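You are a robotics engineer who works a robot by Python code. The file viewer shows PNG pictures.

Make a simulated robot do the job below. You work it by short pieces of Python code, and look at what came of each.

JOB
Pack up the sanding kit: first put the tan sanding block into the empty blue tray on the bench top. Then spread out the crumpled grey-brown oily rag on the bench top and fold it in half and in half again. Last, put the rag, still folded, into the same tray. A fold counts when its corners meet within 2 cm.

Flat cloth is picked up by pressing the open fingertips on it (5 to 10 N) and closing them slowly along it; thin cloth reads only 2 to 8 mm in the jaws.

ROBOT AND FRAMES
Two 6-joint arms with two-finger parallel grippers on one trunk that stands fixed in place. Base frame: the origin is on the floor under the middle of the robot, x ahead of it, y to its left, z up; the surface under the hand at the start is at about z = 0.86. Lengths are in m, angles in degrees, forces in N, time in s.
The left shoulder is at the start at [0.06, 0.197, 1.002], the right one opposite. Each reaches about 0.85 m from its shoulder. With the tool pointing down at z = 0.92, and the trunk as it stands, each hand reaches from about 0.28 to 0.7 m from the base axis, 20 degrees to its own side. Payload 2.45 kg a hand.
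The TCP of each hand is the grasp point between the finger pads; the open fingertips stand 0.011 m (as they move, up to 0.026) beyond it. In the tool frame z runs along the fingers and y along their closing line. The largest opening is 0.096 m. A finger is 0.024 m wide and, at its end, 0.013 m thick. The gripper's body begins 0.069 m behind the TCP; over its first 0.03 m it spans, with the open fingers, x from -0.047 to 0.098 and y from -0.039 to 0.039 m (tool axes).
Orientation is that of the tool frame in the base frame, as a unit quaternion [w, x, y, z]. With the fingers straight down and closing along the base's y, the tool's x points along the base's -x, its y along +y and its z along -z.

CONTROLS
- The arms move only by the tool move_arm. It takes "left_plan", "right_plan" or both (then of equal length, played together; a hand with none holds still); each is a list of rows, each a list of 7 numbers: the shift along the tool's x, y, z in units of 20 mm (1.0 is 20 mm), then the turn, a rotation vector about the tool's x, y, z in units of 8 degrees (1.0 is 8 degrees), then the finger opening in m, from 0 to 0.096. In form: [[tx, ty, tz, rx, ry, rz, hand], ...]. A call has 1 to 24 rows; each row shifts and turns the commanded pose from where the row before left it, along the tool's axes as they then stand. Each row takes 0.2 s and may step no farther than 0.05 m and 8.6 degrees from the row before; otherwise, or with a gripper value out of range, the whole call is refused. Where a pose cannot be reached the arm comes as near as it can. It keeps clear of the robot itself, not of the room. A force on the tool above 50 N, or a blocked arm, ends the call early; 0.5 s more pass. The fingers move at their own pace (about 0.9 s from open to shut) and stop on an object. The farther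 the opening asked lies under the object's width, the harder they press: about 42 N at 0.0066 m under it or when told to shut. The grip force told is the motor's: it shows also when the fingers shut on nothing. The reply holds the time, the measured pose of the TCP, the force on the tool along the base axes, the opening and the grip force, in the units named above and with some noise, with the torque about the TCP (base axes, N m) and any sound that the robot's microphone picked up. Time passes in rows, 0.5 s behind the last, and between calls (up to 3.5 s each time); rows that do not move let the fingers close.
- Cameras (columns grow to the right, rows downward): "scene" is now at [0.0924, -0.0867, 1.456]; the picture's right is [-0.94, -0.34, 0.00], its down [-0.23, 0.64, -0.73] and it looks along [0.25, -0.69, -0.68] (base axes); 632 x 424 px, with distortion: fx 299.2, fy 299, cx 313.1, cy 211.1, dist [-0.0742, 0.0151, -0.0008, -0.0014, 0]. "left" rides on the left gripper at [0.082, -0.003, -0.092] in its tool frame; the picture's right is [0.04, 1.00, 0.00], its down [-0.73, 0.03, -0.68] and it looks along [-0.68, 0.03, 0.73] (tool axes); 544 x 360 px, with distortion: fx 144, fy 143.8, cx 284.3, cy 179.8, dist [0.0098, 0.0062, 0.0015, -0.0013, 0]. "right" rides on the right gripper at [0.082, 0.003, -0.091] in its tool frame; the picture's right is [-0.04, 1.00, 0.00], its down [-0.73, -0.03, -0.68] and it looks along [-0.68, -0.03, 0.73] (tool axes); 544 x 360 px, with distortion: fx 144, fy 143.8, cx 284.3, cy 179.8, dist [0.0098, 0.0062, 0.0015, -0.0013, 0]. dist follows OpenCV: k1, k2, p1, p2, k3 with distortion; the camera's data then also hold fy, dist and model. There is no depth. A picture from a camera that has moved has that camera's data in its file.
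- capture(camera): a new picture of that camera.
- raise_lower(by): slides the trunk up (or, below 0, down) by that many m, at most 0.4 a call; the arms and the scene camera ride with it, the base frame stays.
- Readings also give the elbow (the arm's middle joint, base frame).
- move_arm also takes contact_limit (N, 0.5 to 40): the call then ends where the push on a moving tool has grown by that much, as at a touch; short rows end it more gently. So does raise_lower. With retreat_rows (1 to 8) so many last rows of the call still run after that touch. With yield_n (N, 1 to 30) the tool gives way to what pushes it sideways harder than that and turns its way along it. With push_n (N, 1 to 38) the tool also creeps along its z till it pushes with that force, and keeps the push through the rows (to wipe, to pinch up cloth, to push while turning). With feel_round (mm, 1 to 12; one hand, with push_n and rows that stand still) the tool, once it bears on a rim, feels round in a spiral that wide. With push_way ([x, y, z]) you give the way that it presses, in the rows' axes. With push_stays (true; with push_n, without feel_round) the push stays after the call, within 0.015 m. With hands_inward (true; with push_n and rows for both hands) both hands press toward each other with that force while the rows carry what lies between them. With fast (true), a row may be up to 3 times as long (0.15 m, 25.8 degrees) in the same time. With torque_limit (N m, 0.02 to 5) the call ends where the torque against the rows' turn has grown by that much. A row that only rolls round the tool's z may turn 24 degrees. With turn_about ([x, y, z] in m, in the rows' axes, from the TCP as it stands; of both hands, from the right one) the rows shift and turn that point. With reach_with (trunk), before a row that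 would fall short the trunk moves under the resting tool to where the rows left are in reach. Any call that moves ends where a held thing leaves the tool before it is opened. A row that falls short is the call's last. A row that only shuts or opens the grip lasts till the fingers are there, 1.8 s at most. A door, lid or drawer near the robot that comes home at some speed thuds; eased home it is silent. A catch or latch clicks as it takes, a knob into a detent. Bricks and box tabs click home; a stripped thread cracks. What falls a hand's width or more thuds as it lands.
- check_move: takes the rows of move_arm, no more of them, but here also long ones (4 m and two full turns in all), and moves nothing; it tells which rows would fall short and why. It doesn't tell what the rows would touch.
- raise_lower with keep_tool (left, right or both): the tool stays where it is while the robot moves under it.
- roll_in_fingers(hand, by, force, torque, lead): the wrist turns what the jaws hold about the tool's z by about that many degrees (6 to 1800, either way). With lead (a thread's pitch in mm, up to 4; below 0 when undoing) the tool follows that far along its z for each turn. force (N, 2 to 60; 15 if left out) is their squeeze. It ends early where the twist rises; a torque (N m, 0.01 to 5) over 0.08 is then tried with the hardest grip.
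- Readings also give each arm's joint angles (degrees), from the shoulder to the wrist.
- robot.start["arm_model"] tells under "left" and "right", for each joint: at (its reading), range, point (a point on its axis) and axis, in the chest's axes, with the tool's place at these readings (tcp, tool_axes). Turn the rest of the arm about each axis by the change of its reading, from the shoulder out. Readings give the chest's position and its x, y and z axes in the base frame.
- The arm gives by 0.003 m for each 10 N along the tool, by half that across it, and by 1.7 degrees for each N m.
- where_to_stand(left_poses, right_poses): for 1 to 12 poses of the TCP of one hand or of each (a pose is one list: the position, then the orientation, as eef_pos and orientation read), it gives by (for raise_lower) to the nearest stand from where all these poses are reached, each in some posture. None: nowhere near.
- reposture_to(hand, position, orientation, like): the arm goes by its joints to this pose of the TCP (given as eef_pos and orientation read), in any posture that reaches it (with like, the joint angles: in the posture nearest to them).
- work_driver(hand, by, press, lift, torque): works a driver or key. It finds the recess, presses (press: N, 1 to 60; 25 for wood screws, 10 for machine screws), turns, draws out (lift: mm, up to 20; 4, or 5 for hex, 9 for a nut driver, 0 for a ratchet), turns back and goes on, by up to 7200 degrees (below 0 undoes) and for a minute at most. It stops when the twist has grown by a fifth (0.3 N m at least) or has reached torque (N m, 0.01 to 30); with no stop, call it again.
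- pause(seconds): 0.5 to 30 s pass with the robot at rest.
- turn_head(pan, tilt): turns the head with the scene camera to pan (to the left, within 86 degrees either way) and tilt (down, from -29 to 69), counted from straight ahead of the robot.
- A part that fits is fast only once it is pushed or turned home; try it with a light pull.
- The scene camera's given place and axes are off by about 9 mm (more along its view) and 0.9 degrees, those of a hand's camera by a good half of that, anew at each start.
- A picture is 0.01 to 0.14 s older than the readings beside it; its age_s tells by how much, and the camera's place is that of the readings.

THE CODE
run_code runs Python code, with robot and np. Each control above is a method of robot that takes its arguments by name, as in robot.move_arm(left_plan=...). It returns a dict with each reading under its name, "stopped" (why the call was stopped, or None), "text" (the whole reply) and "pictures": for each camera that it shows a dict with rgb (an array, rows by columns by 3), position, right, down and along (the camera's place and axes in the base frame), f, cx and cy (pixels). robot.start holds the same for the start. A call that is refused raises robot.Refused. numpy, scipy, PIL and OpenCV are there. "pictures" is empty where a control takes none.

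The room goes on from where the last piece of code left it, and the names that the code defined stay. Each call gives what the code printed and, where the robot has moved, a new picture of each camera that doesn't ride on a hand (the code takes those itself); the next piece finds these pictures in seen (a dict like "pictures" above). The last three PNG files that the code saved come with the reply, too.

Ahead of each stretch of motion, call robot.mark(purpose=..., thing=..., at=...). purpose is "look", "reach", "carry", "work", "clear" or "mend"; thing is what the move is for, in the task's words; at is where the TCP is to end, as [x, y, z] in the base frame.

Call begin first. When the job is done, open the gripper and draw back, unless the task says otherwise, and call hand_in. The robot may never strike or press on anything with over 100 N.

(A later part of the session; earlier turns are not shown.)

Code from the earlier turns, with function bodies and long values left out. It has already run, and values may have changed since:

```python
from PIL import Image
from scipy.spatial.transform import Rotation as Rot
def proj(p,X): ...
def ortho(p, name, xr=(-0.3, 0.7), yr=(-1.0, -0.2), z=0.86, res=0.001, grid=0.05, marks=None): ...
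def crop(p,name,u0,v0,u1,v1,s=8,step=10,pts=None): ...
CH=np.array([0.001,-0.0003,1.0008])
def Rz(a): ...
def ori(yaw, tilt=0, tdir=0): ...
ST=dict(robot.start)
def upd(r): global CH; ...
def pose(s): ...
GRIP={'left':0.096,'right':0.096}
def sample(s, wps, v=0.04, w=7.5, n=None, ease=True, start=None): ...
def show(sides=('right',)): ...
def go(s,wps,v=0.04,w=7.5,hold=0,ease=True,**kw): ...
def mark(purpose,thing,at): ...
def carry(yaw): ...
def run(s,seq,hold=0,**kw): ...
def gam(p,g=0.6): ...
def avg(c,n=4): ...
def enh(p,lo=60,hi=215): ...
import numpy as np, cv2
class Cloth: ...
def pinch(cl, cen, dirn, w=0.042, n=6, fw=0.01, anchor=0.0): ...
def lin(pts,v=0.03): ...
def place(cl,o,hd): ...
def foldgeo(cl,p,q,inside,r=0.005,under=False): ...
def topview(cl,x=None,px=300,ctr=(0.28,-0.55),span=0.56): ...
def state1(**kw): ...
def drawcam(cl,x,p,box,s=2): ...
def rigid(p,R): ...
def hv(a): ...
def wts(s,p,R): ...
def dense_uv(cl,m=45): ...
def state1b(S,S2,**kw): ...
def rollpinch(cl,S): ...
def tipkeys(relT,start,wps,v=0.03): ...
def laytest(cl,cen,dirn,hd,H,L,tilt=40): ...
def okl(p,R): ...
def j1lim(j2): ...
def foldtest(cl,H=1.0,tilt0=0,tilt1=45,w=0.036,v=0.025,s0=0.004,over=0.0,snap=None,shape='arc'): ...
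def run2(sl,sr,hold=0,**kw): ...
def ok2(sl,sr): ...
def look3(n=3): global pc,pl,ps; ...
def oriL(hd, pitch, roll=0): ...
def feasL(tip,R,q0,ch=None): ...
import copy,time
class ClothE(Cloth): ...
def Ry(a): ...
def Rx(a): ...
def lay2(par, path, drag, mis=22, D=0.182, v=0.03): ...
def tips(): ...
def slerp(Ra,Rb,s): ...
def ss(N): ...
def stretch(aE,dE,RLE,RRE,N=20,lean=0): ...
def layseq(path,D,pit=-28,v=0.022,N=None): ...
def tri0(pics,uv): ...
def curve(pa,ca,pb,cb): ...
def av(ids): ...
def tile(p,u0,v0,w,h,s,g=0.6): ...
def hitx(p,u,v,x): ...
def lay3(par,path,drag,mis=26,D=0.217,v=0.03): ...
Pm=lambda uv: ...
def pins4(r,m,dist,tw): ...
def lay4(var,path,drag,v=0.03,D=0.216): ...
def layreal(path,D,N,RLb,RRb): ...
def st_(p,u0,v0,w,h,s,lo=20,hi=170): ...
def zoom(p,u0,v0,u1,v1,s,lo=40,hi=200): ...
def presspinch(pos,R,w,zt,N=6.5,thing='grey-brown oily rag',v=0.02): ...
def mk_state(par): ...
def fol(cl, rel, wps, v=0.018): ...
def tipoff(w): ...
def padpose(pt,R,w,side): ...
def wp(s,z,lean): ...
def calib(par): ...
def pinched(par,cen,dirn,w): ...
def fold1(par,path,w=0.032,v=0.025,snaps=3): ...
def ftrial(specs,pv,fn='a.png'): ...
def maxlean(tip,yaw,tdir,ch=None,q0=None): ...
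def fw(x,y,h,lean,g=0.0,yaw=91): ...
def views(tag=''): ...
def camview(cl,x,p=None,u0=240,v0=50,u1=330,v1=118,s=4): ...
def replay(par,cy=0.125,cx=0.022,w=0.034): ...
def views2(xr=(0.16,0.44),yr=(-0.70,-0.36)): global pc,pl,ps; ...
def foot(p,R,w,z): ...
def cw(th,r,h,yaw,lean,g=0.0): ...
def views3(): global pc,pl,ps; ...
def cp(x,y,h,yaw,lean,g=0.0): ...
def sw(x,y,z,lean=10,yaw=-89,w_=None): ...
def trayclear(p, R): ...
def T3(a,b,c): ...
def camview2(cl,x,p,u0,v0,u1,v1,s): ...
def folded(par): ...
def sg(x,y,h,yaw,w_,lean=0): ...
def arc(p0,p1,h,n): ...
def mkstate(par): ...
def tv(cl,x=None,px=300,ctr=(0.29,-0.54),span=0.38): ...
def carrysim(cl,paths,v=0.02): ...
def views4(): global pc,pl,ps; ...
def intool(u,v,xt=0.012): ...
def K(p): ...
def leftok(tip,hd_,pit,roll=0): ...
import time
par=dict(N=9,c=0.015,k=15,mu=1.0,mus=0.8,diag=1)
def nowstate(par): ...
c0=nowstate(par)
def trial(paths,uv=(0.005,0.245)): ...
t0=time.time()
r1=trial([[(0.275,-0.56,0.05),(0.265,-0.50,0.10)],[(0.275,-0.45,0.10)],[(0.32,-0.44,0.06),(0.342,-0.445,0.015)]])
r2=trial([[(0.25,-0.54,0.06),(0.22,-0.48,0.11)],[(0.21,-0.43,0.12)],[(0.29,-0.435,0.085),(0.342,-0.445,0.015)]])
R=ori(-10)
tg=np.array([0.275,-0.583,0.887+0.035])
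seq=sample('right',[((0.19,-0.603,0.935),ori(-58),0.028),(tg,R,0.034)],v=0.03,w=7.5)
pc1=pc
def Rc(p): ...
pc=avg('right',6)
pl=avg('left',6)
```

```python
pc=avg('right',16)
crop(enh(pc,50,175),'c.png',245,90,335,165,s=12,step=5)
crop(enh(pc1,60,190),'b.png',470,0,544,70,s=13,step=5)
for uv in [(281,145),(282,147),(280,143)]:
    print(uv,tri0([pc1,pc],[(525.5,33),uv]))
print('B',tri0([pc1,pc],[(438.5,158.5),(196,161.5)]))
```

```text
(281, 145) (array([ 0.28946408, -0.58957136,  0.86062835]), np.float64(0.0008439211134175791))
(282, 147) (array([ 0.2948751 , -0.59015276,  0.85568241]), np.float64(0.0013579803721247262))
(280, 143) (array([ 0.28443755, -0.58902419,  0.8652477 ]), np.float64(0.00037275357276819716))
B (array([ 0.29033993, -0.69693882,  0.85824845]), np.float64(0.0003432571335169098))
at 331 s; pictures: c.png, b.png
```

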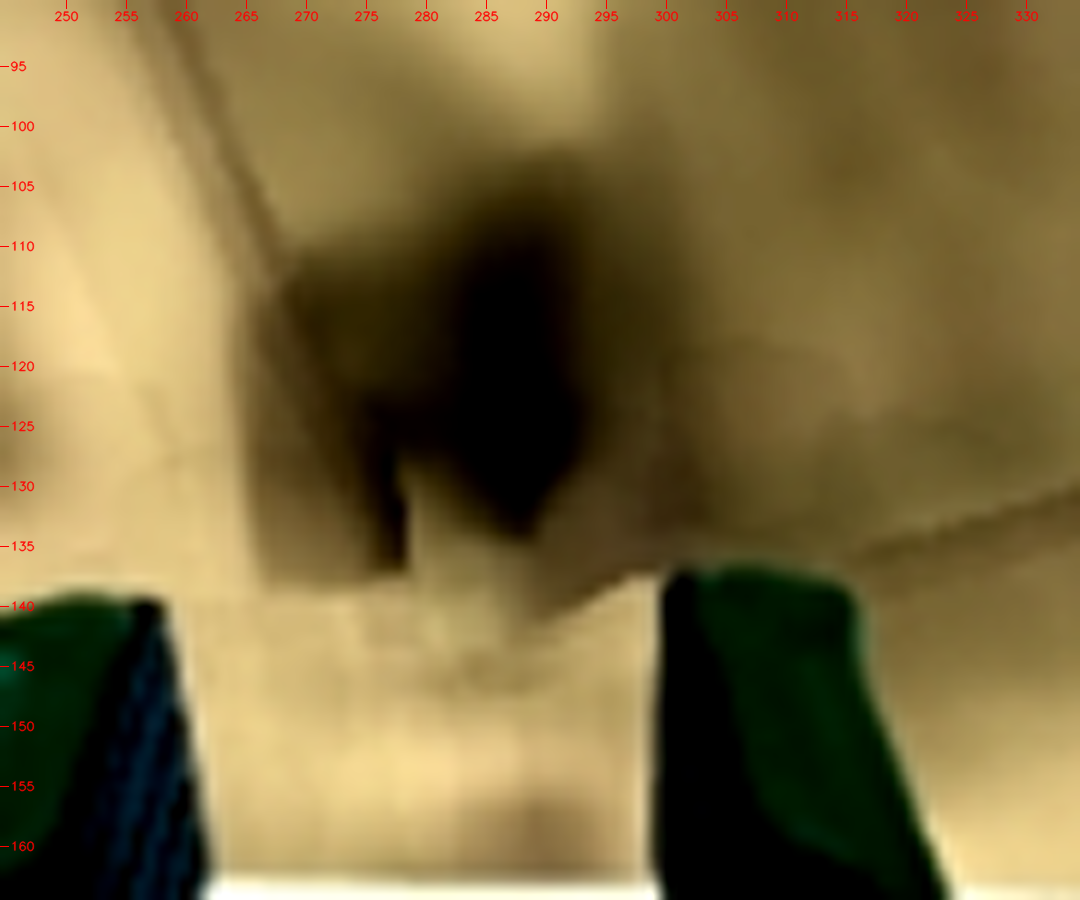

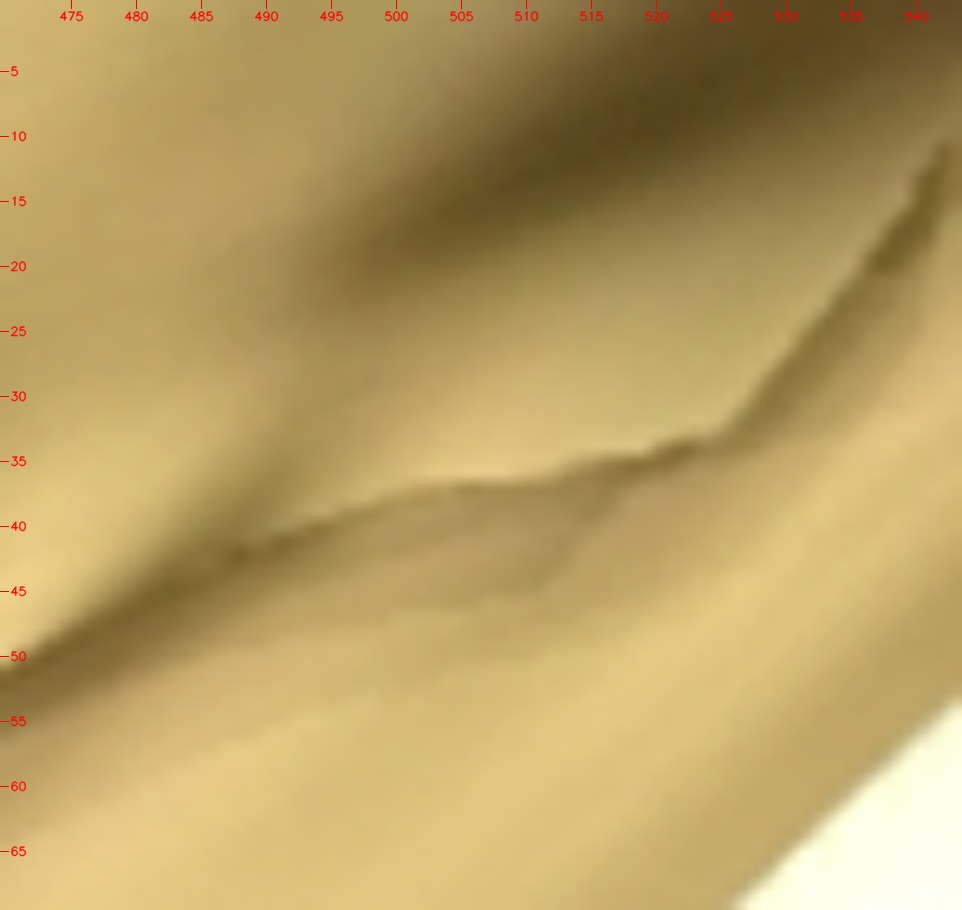

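```python
def dart(cl,d=0.022,n=6):
    # squeeze corner D=(0,S2) across its diagonal
    S2=cl.S2; e=d*np.sqrt(2)
    uvs=[(0,S2-e),(e,S2),(e/2,S2-e/2),(0.004,S2-0.004)]
    X=cl.pin(uvs); cl.last=None; c=X[:2].mean(0); Dv=X[1]-X[0]; hw=np.linalg.norm(Dv)/2; Dv/=2*hw; ks=[]
    for i in range(1,n+1):
        a=hw+(0.003-hw)*i/n; Y=X.copy(); Y[0]=c-Dv*a; Y[1]=c+Dv*a; h=np.sqrt(hw*hw-a*a)*0.85
        Y[2]=c+[0,0,h]; t=X[3]-c; t[2]=0; L=np.linalg.norm(t); Y[3]=c+t+[0,0,h*0.3]; ks.append(Y)
    cl.follow(ks,dt=0.1); return ks[-1]-c,c
def dcarry(c0,paths,v=0.02):
    c=copy.deepcopy(c0); off,g=dart(c); cur=np.r_[g,0,0]; st=[c.x.copy()]
    t=off[3].copy(); hd0=np.degrees(np.arctan2(t[1],t[0]))
    for pth in paths:
        Kk=lin([list(cur)]+[list(q) for q in pth],v); ks=[]
        for k in Kk:
            hd=np.radians(hd0+k[3]); Rr=Rot.from_rotvec(np.radians(k[4])*np.array([np.sin(hd),-np.cos(hd),0])).as_matrix()@Rz(k[3])
            ks.append(k[:3]+off@Rr.T)
        c.follow(ks); c.settle(0.1,ks[-1]); cur=Kk[-1]; st.append(c.x.copy())
    c.release(0.4); print(c.corners().round(3).tolist())
    return c,[tv(c,x,ctr=(0.22,-0.55),px=280) for x in st]+[tv(c,ctr=(0.22,-0.55),px=280)]
t0=time.time()
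E=(0.322,-0.458,0.012,75,10)
cA,r1=dcarry(c0,[[(0.255,-0.54,0.04,15,20),(0.25,-0.49,0.075,35,30)],[(0.255,-0.455,0.085,55,30)],[(0.30,-0.455,0.05,70,25),E]])
cB,r2=dcarry(c0,[[(0.24,-0.53,0.05,10,20),(0.20,-0.47,0.095,30,30)],[(0.195,-0.43,0.095,50,30)],[(0.27,-0.445,0.07,70,25),E]])
cC,r3=dcarry(c0,[[(0.29,-0.55,0.03,15,20),(0.30,-0.50,0.06,35,30)],[(0.30,-0.47,0.07,55,30)],[(0.315,-0.46,0.04,70,25),E]])
print(time.time()-t0)
Image.fromarray(np.vstack([np.hstack(r) for r in (r1,r2,r3)])).save('a.png')
```

```text
[[0.218, -0.621, 0.003], [0.288, -0.691, 0.001], [0.345, -0.447, 0.001], [0.335, -0.469, 0.01]]
[[0.153, -0.533, 0.001], [0.273, -0.671, 0.001], [0.329, -0.426, 0.001], [0.334, -0.474, 0.004]]
[[0.203, -0.622, 0.029], [0.288, -0.691, 0.001], [0.344, -0.447, 0.001], [0.33, -0.481, 0.004]]
16.502262115478516
at 331 s; pictures: a.png
```

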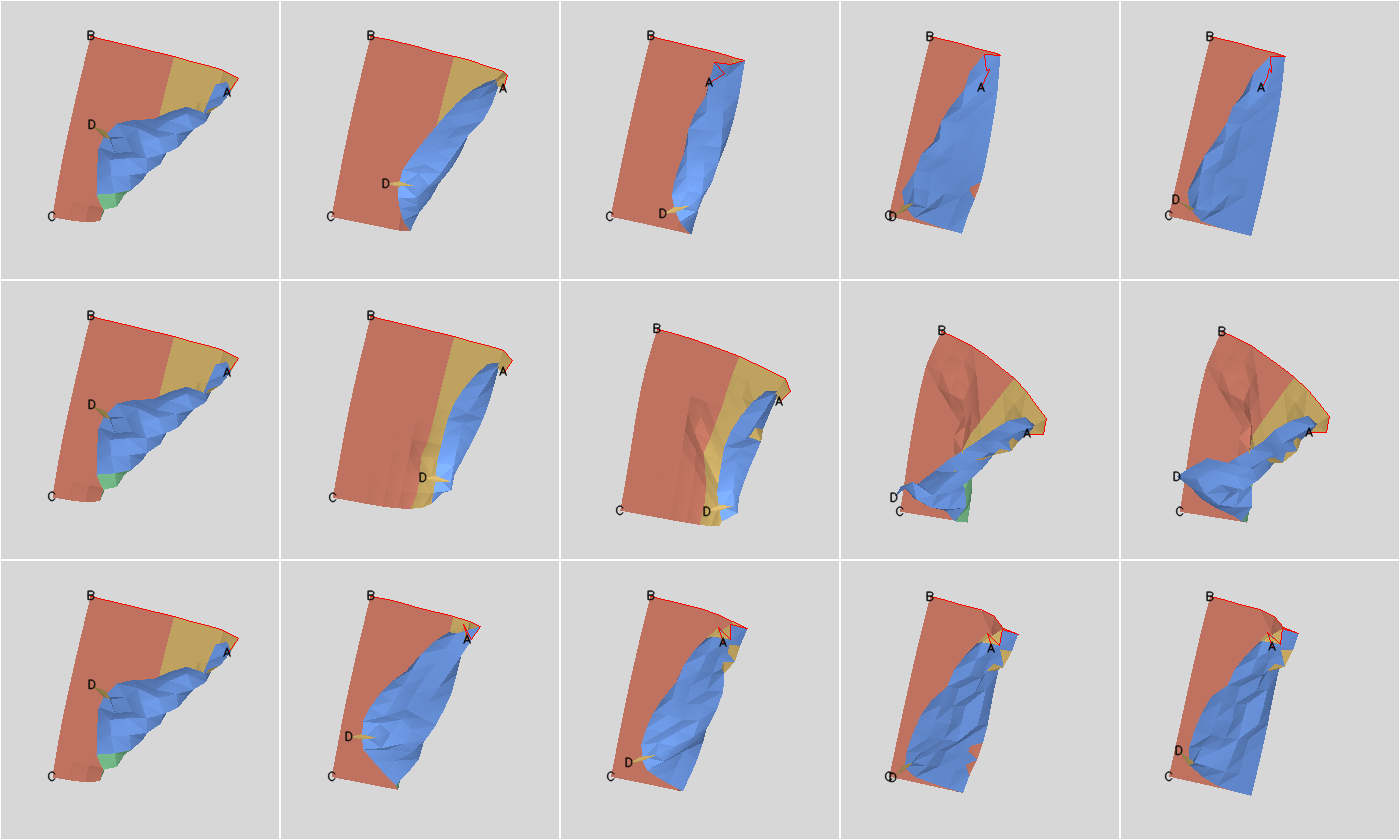

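```python
q0=np.array(ST['right_joint angles'])
def corners(Bp,hd):
    e=np.array([np.cos(np.radians(hd)),np.sin(np.radians(hd))]); n=np.array([-e[1],e[0]]); Bp=np.array(Bp)
    return Bp-0.232*e,Bp,Bp+0.25*n,Bp+0.25*n-0.232*e,e,n
for name,Bp,hd,dz in [('now',(0.288,-0.691),-13,0),('now+0.2',(0.288,-0.691),-13,0.2),('now+0.3',(0.288,-0.691),-13,0.3),('now-0.1',(0.288,-0.691),-13,-0.1),('s1',(0.35,-0.67),0,0),('s2',(0.39,-0.66),5,0),('s3',(0.42,-0.65),12,0)]:
    A_,B_,C_,D_,e,n=corners(Bp,hd); ch=CH+[0,0,dz]
    tD=np.r_[D_+0.04*e-0.012*n,0.885]; tB=np.r_[B_-0.04*e+0.015*n,0.88]; tS=np.r_[D_-0.015*e-0.012*n,0.866]
    print(name,'D0',D_.round(3),'unfold',maxlean(tD,90+hd,hd,ch,q0=np.array([50,10,0,130,0,30,-120.])),'sweep',maxlean(tS,90+hd,hd,ch,q0=np.array([50,10,0,130,0,30,-120.])),'A->B',maxlean(tB,hd-90,hd+180,ch,q0=np.array([56,10,0,90,-13,56,40.])))
```

```text
now D0 [ 0.118 -0.395] unfold (5, [65, -20, 145, -7, 35, -138]) sweep None A->B (40, [53, 53, 31, -38, 111, 48])
now+0.2 D0 [ 0.118 -0.395] unfold None sweep None A->B (40, [56, 79, 13, -37, 101, 51])
now+0.3 D0 [ 0.118 -0.395] unfold (0, [71, 47, 138, -164, 25, 17]) sweep (85, [125, 93, 92, -111, -88, -113]) A->B (30, [60, 83, 20, -31, 84, 54])
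now-0.1 D0 [ 0.118 -0.395] unfold (20, [84, -37, 137, 20, 55, -172]) sweep (5, [81, -36, 138, 2, 56, -160]) A->B (25, [53, 36, 39, -29, 107, 46])
s1 D0 [ 0.118 -0.42 ] unfold (10, [73, -18, 142, 7, 34, -170]) sweep (0, [77, -16, 144, -8, 33, -161]) A->B (40, [45, 55, 31, -43, 109, 43])
s2 D0 [ 0.137 -0.431] unfold (10, [69, -16, 139, 4, 35, -168]) sweep (0, [72, -14, 141, -11, 34, -159]) A->B (35, [42, 56, 28, -41, 107, 41])
s3 D0 [ 0.141 -0.454] unfold (5, [64, -12, 134, -6, 39, -162]) sweep (0, [73, -10, 136, -10, 36, -167]) A->B (35, [39, 60, 21, -44, 108, 35])
at 331 s; pictures: none, as the robot has not moved
```

```python
Dp=np.array([0.284,-0.589]); u=np.array([np.cos(np.radians(133)),np.sin(np.radians(133))])
w=0.052; R=ori(43,1.0,133); c=Dp+u*(w/2-0.005)
tg=np.r_[c,0.876+tipoff(w)]
mark('mend','grey-brown oily rag',tg)
r=go('right',[(tg,R,w)],v=0.02,w=7.5)
pc=avg('right',8); crop(gam(pc,0.7),'c.png',180,40,380,220,s=6,step=10,pts=proj(pc,[[0.284,-0.589,0.865]]))
pl=avg('left',6); crop(enh(pl,20,215),'b.png',245,40,325,110,s=12,step=5)
p,R=pose('right'); print(R.round(3),[ (p+R[:,1]*s*w/2+R[:,2]*tipoff(w)).round(4) for s in (-1,1)])
```

```text
right p [ 0.2723 -0.5736  0.8977] z [-0.01  0.   -1.  ] y [-0.68  0.73  0.01] F [0.1, 0.3, -0.1] w 0.0513 gf 0.0 q [55.8, 11.8, 0.0, 101.3, -14.7, 51.6, -91.1]
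t 332.9 stopped None chest z 1.0003 ["right joints allow a turn about the tool's z of: [260.0, -80.0]"]
[[-0.732 -0.681 -0.01 ]
 [-0.682  0.732  0.005]
 [ 0.005  0.01  -1.   ]] [array([ 0.2898, -0.5925,  0.8749]), array([ 0.2543, -0.5545,  0.8755])]
at 333 s; pictures: scene, c.png, b.png
```

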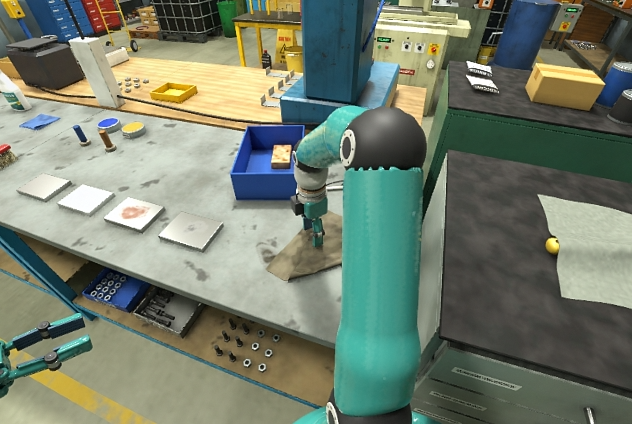

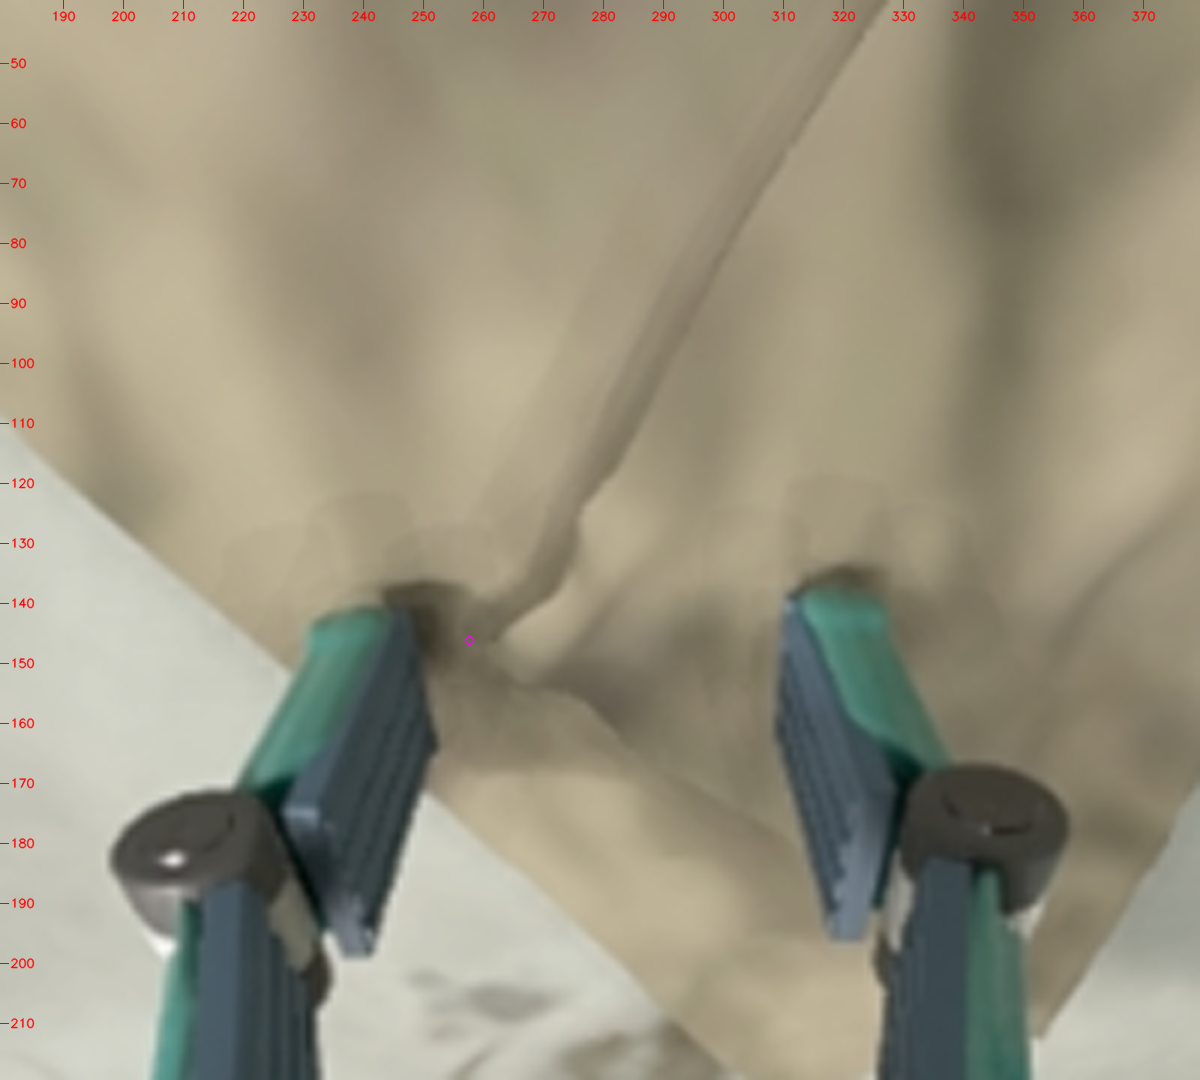

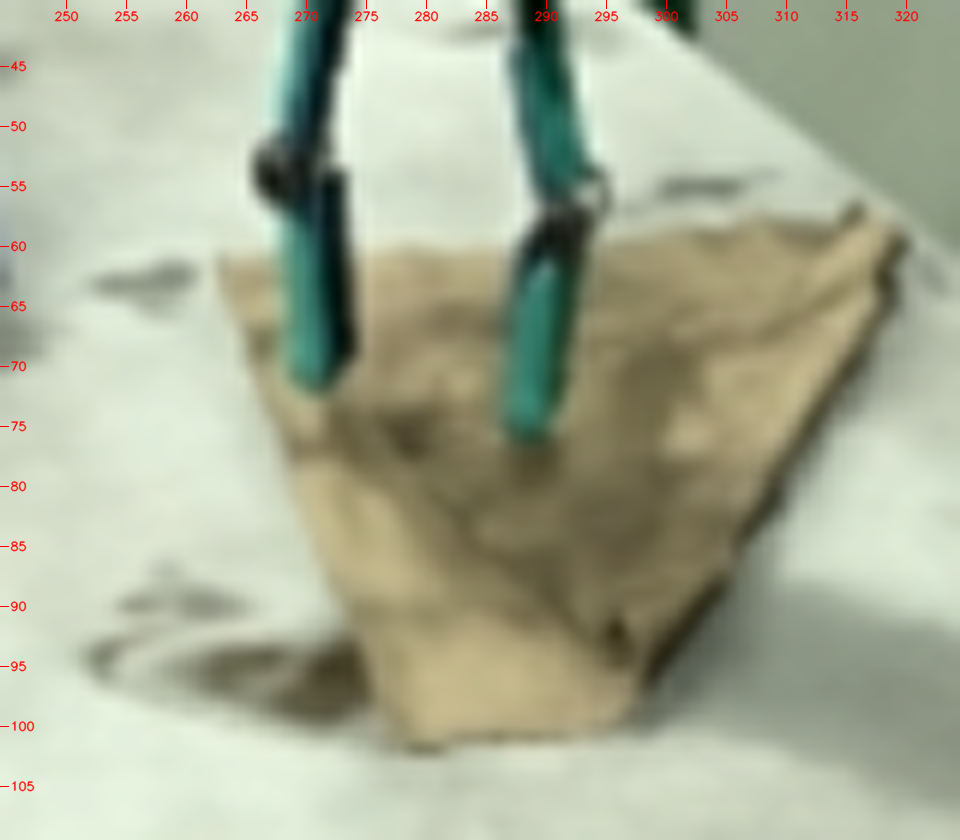

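```python
mark('mend','grey-brown oily rag',[0.272,-0.574,0.888])
r=upd(robot.move_arm(right_plan=[[0,0,0.15,-0.05,0,0,0.052],[0,0,0.12,0,0,0,0.052],[0,0,0.08,0,0,0,0.052]])); show()
r=upd(robot.move_arm(right_plan=[[0,0,0,0,0,0,0.052]]*4,push_n=2.5)); show()
p,R=pose('right'); print([ (p+R[:,1]*s*w/2+R[:,2]*tipoff(w)).round(4) for s in (-1,1)], ST['right_contact_torque'] if 'right_contact_torque' in ST else [k for k in ST])
pc=avg('right',8); crop(gam(pc,0.7),'c.png',210,90,350,210,s=8,step=10)
```

```text
right p [ 0.2708 -0.5722  0.8911] z [-0.01  0.02 -1.  ] y [-0.68  0.73  0.02] F [0.7, -0.1, -0.9] w 0.0513 gf 0.0 q [56.1, 12.7, 0.0, 101.4, -14.6, 51.1, -91.2]
t 333.9 stopped None chest z 1.0003 ["right joints allow a turn about the tool's z of: [260.0, -80.0]"]
right p [ 0.271  -0.5745  0.8865] z [-0.01  0.01 -1.  ] y [-0.68  0.73  0.02] F [-0.3, -0.7, -0.1] w 0.0513 gf 0.0 q [56.2, 13.0, 0.0, 101.7, -14.6, 50.5, -91.2]
t 335.1 stopped None chest z 1.0003 ["right joints allow a turn about the tool's z of: [260.0, -80.0]"]
[array([ 0.2885, -0.5932,  0.8635]), array([ 0.253 , -0.5552,  0.8645])] ['stopped', 'text', 'time_s', 'left_eef_pos', 'left_orientation', 'left_contact_force', 'left_ft_torque', 'left_gripper_width', 'left_grip_force', 'left_joint angles', 'left_elbow', 'right_eef_pos', 'right_orientation', 'right_contact_force', 'right_ft_torque', 'right_gripper_width', 'right_grip_force', 'right_joint angles', 'right_elbow', 'trunk travel left (down, up)', 'chest position', 'chest axes', 'head pan, tilt', 'pictures', 'arm_model', "right joints allow a turn about the tool's z of", 'left_mean force', 'right_mean force', 'right hand out of reach, approached as far as the arm can', 'stopped in row 21 (right hand)', 'stopped in row 4 (right hand)', "left joints allow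 a turn about the tool's z of", 'stopped in row 6 (right hand)']
at 335 s; pictures: scene, c.png
```

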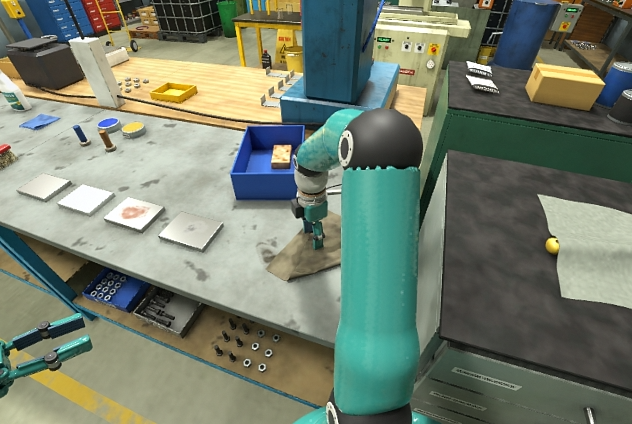

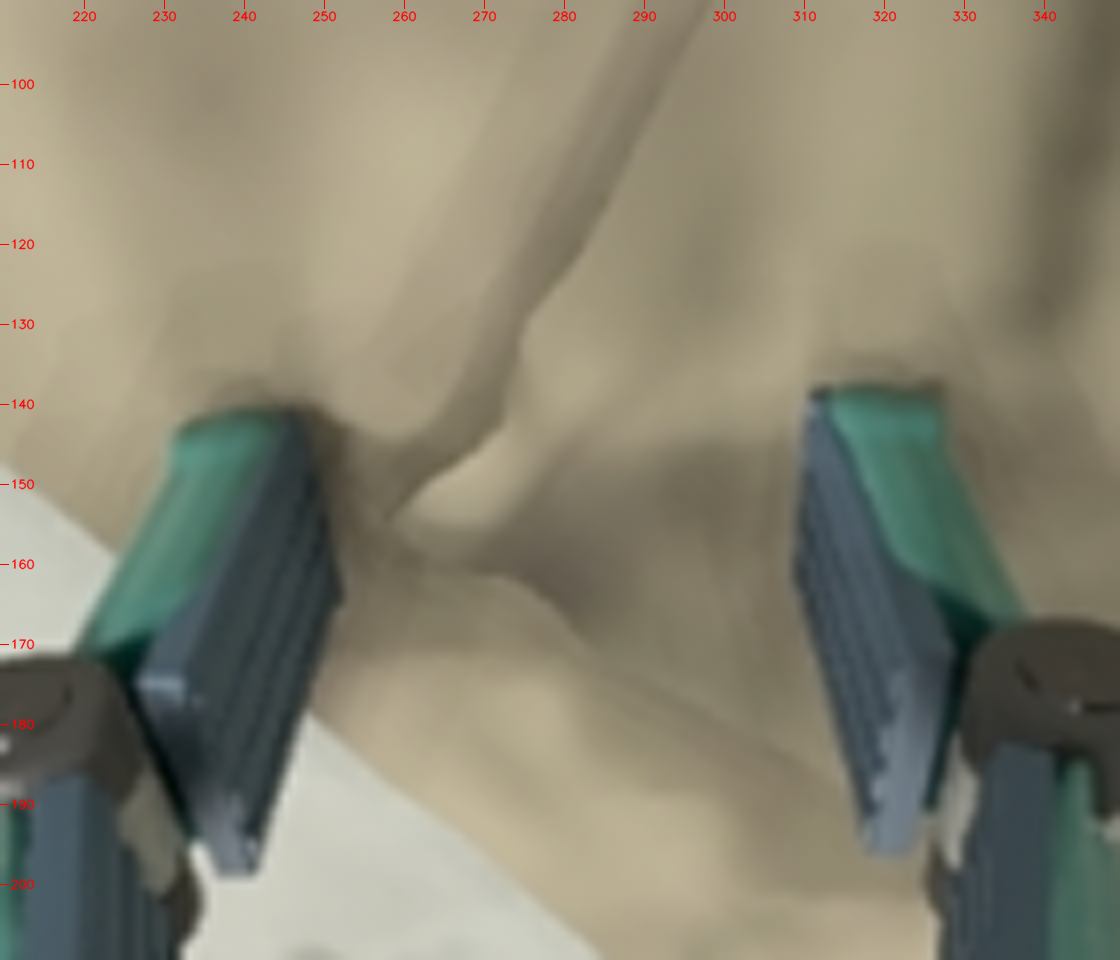

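```python
print(ST['text'])
r=upd(robot.pause(seconds=1.0)); print(r['text'])
```

```text
time_s: 335.1
left_eef_pos: [0.5017, -0.132, 1.03]
left_orientation: [-0.504, -0.416, 0.694, -0.302]
left_contact_force: [0.3, -0.4, 0.0]
left_mean force: [-0.03, -0.15, -0.07]
left_ft_torque: [0.0, 0.02, 0.01]
left_gripper_width: 0.0338
left_grip_force: 0.1
left_joint angles: [-17.2, 57.1, 0.0, 62.3, 51.9, 85.1, 68.6]
left_elbow: [0.3477, 0.1656, 1.1766]
right_eef_pos: [0.271, -0.5745, 0.8865]
right_orientation: [-0.003, -0.367, 0.93, 0.009]
right_contact_force: [-0.3, -0.7, -0.1]
right_mean force: [0.1, -0.11, -0.28]
right_ft_torque: [0.0, 0.0, -0.01]
right_gripper_width: 0.0513
right_grip_force: 0.0
right_joint angles: [56.2, 13.0, 0.0, 101.7, -14.6, 50.5, -91.2]
right_elbow: [0.1204, -0.393, 1.2691]
right joints allow a turn about the tool's z of: [260.0, -80.0]
trunk travel left (down, up): [-0.477, 0.113]
chest position: [0.0018, -0.0001, 1.0003]
chest axes: [[1.0, 0.0, -0.0006], [0.0, 1.0, 0.0001], [0.0006, -0.0001, 1.0]]
head pan, tilt: [-69.9, 42.9]
time_s: 336.1
left_eef_pos: [0.5017, -0.132, 1.03]
left_orientation: [-0.504, -0.416, 0.694, -0.302]
left_contact_force: [1.3, 0.3, 0.5]
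left_mean force: [0.25, -0.21, 0.03]
left_ft_torque: [0.01, 0.0, 0.02]
left_gripper_width: 0.0338
left_grip_force: 0.1
left_joint angles: [-17.2, 57.1, 0.0, 62.3, 51.9, 85.1, 68.6]
left_elbow: [0.3477, 0.1656, 1.1766]
right_eef_pos: [0.271, -0.5744, 0.8864]
right_orientation: [-0.003, -0.367, 0.93, 0.009]
right_contact_force: [0.5, -0.7, -0.4]
right_mean force: [0.04, 0.07, -0.09]
right_ft_torque: [0.01, -0.03, -0.04]
right_gripper_width: 0.0513
right_grip_force: 0.1
right_joint angles: [56.2, 13.0, 0.0, 101.6, -14.6, 50.5, -91.2]
right_elbow: [0.1204, -0.393, 1.2691]
trunk travel left (down, up): [-0.477, 0.113]
chest position: [0.0018, -0.0, 1.0003]
chest axes: [[1.0, 0.0, -0.0006], [0.0, 1.0, 0.0], [0.0006, 0.0, 1.0]]
head pan, tilt: [-69.9, 42.9]
at 336 s; pictures: scene
```

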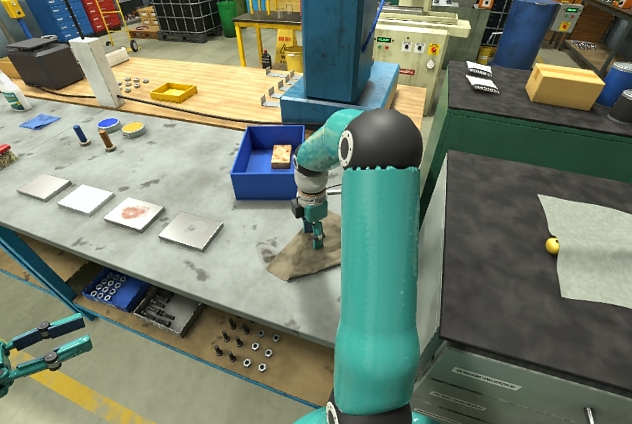

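```python
def oneside(w0,w1,n,side=1,up=0.0):
    # close from w0 to w1 keeping the finger on 'side' (tool y) in place and the tips at their height
    ws_=np.linspace(w0,w1,n+1)
    return [[0,side*(ws_[i]-ws_[i+1])/2/0.02,-(tipoff(ws_[i+1])-tipoff(ws_[i])+up/n)/0.02,0,0,0,float(ws_[i+1])] for i in range(n)]
pcA=pc
mark('mend','grey-brown oily rag',[0.264,-0.567,0.8885])
r=upd(robot.move_arm(right_plan=oneside(0.052,0.031,6))); GRIP['right']=0.031; show()
w=0.031; p,R=pose('right'); print([ (p+R[:,1]*s*w/2+R[:,2]*tipoff(w)).round(4) for s in (-1,1)])
pc=avg('right',8); crop(gam(pc,0.7),'c.png',200,80,350,210,s=8,step=10)
pl=avg('left',6); crop(enh(pl,20,215),'b.png',245,40,325,110,s=12,step=5)
```

```text
right p [ 0.2632 -0.5649  0.8908] z [-0.01  0.01 -1.  ] y [-0.68  0.73  0.02] F [-0.1, -0.1, 0.2] w 0.0296 gf 0.1 q [56.3, 11.3, 0.0, 104.0, -14.9, 49.8, -91.0]
t 337.7 stopped None chest z 1.0003 ["right joints allow a turn about the tool's z of: [260.0, -80.0]"]
[array([ 0.2734, -0.5759,  0.8659]), array([ 0.2523, -0.5532,  0.8665])]
at 338 s; pictures: scene, c.png, b.png
```

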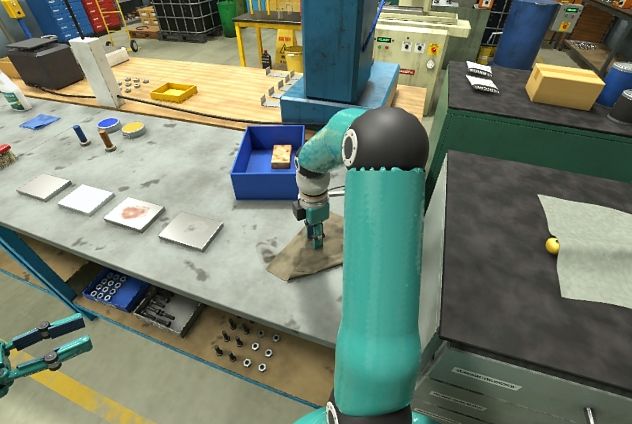

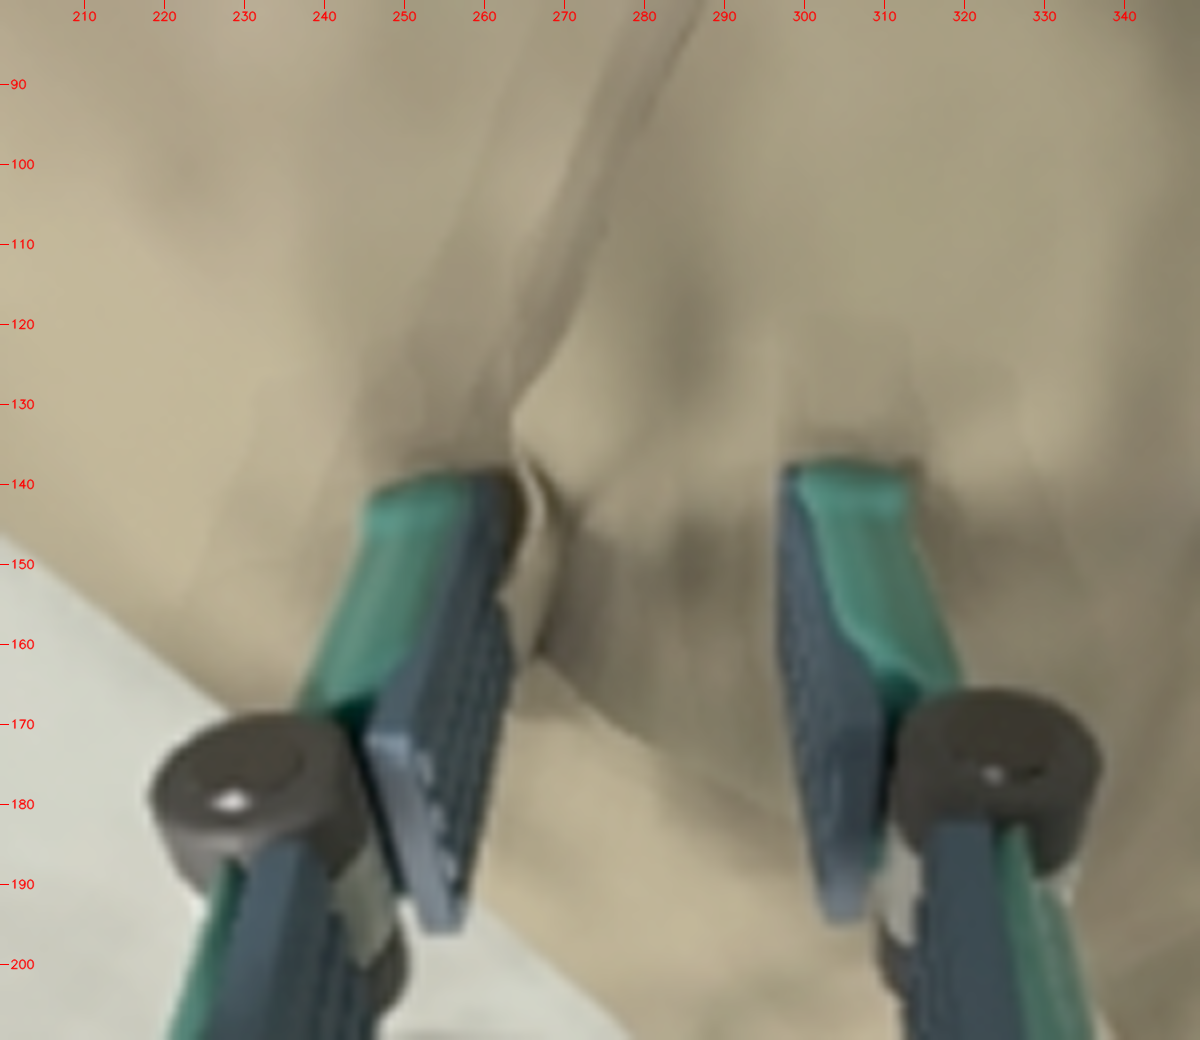

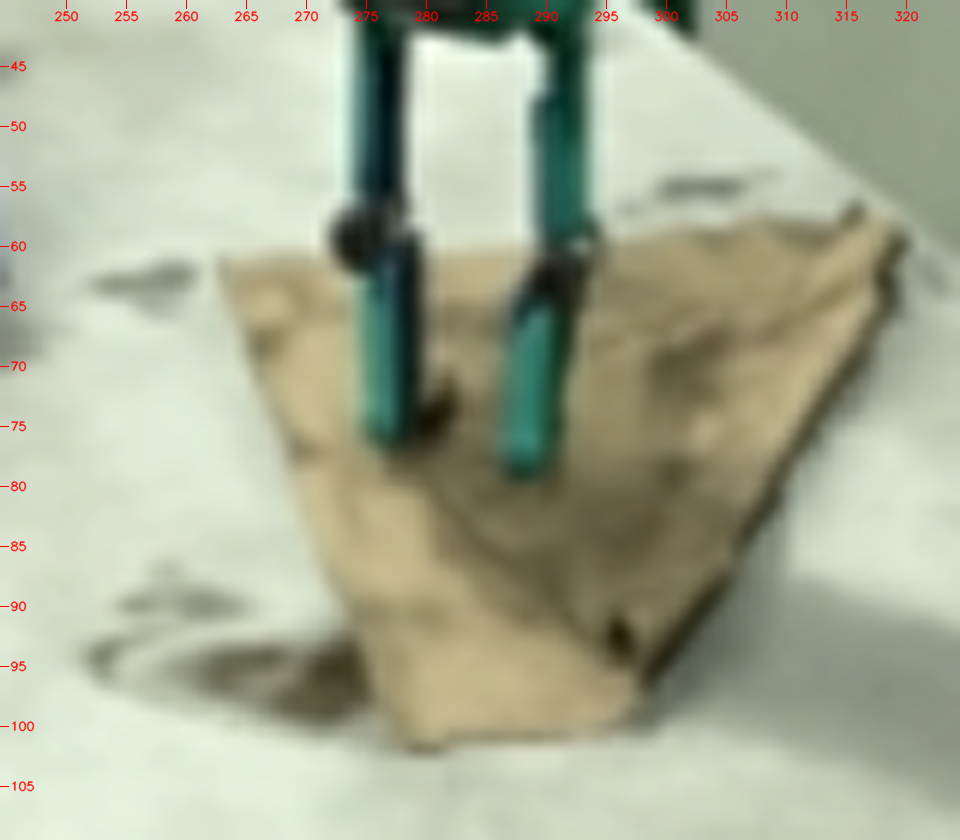

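```python
pc=avg('right',24); crop(enh(pc,30,175),'c.png',245,115,305,180,s=16,step=5)
pl=avg('left',24); crop(enh(pl,10,170),'b.png',268,62,298,88,s=30,step=5)
ps=avg('scene',16); crop(enh(ps,10,170),'a.png',295,218,335,256,s=24,step=5)
```

```text
at 338 s; pictures: c.png, b.png, a.png
```

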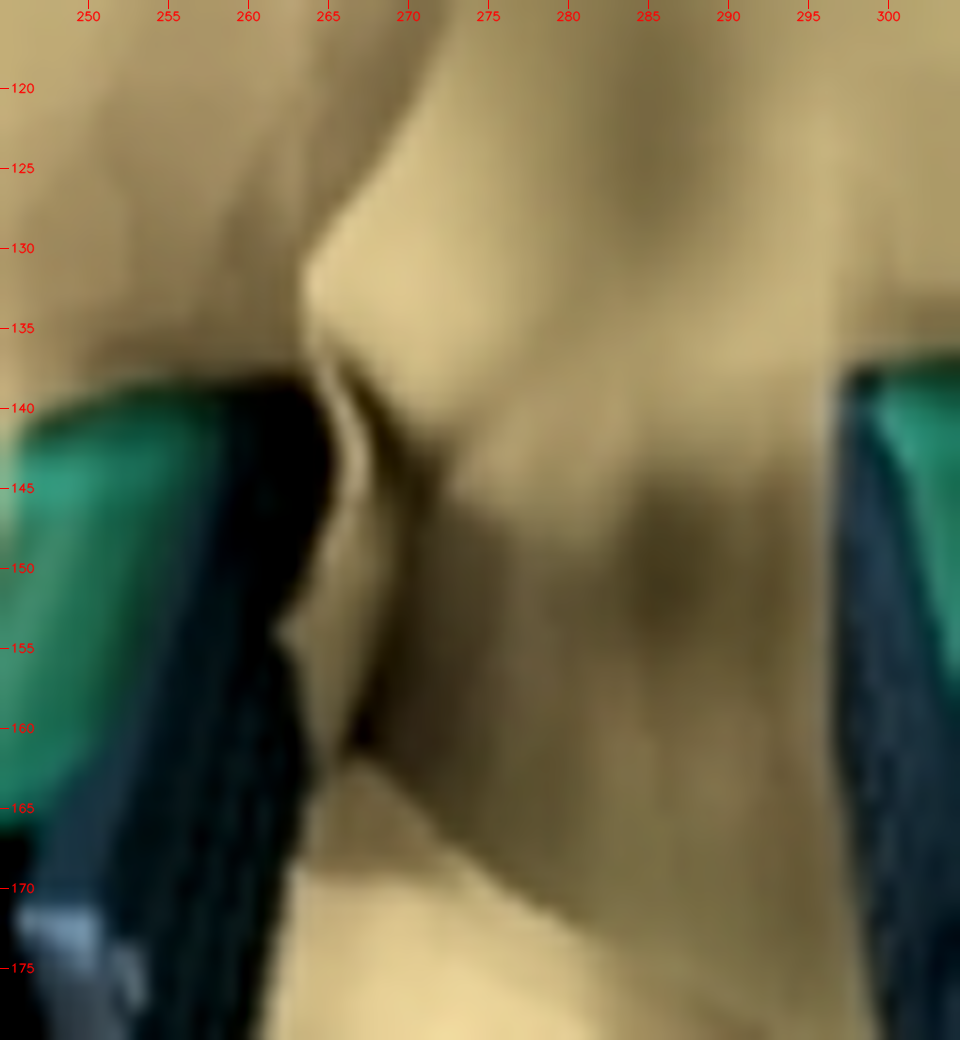

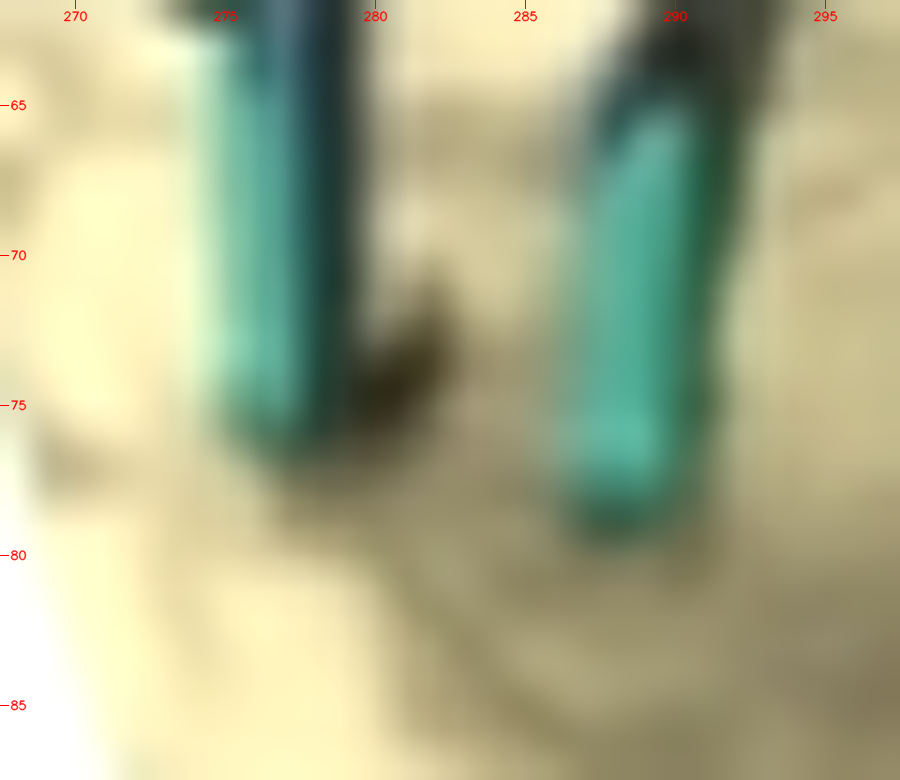

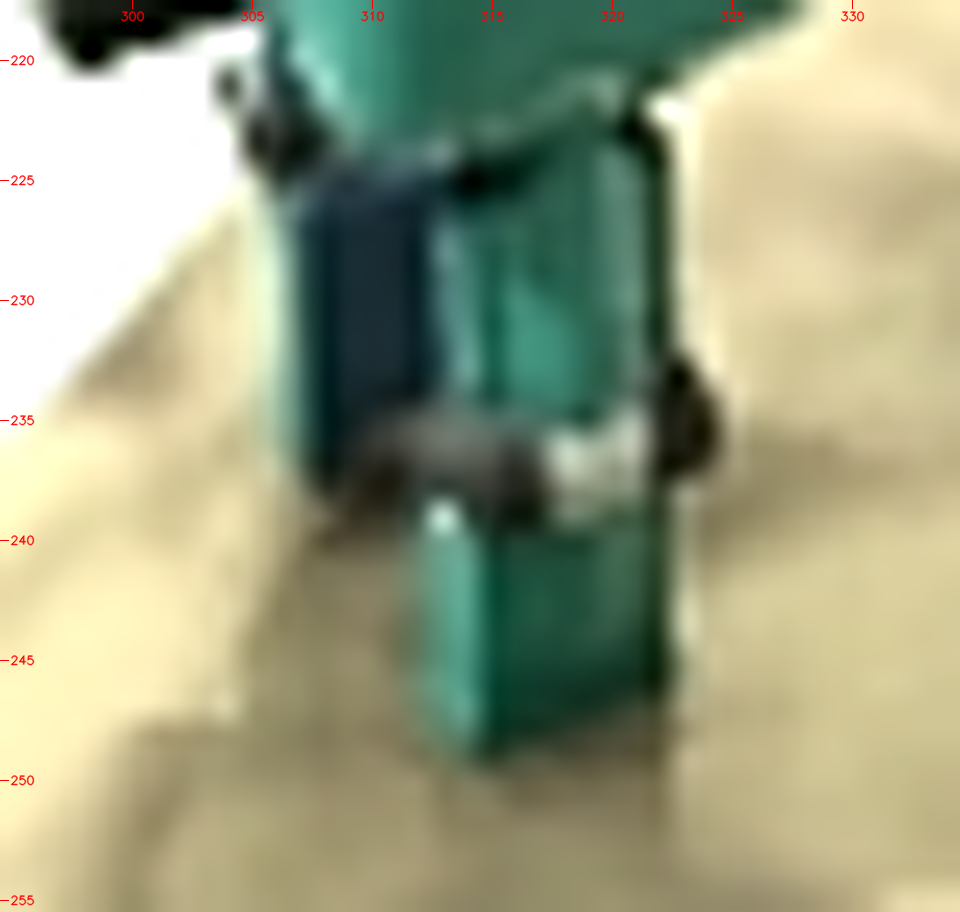

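```python
ws_=[0.026,0.021,0.016,0.0115,0.008,0.0045]
rows=[[0,-0.005/6/0.02,-0.0003/6/0.02,0,0,0,g] for g in ws_]+[[0,0,0,0,0,0,0.0045]]*2
mark('mend','grey-brown oily rag',[0.2666,-0.5686,0.891])
r=upd(robot.move_arm(right_plan=rows)); GRIP['right']=0.0045; show()
w=0.004; p,R=pose('right'); print([ (p+R[:,1]*s*w/2+R[:,2]*tipoff(w)).round(4) for s in (-1,1)])
pc=avg('right',12); crop(enh(pc,30,185),'c.png',235,105,325,190,s=12,step=5)
pl=avg('left',6); crop(enh(pl,20,215),'b.png',245,40,325,110,s=12,step=5)
```

```text
right p [ 0.2666 -0.5684  0.8898] z [-0.02  0.01 -1.  ] y [-0.68  0.73  0.02] F [0.2, 0.0, -1.1] w 0.0042 gf 0.1 q [56.0, 12.1, 0.0, 102.8, -15.1, 50.6, -90.6]
t 354.3 stopped None chest z 1.0003 ["right joints allow a turn about the tool's z of: [260.0, -80.0]"]
[array([ 0.2675, -0.5696,  0.8639]), array([ 0.2647, -0.5666,  0.864 ])]
at 354 s; pictures: scene, c.png, b.png
```

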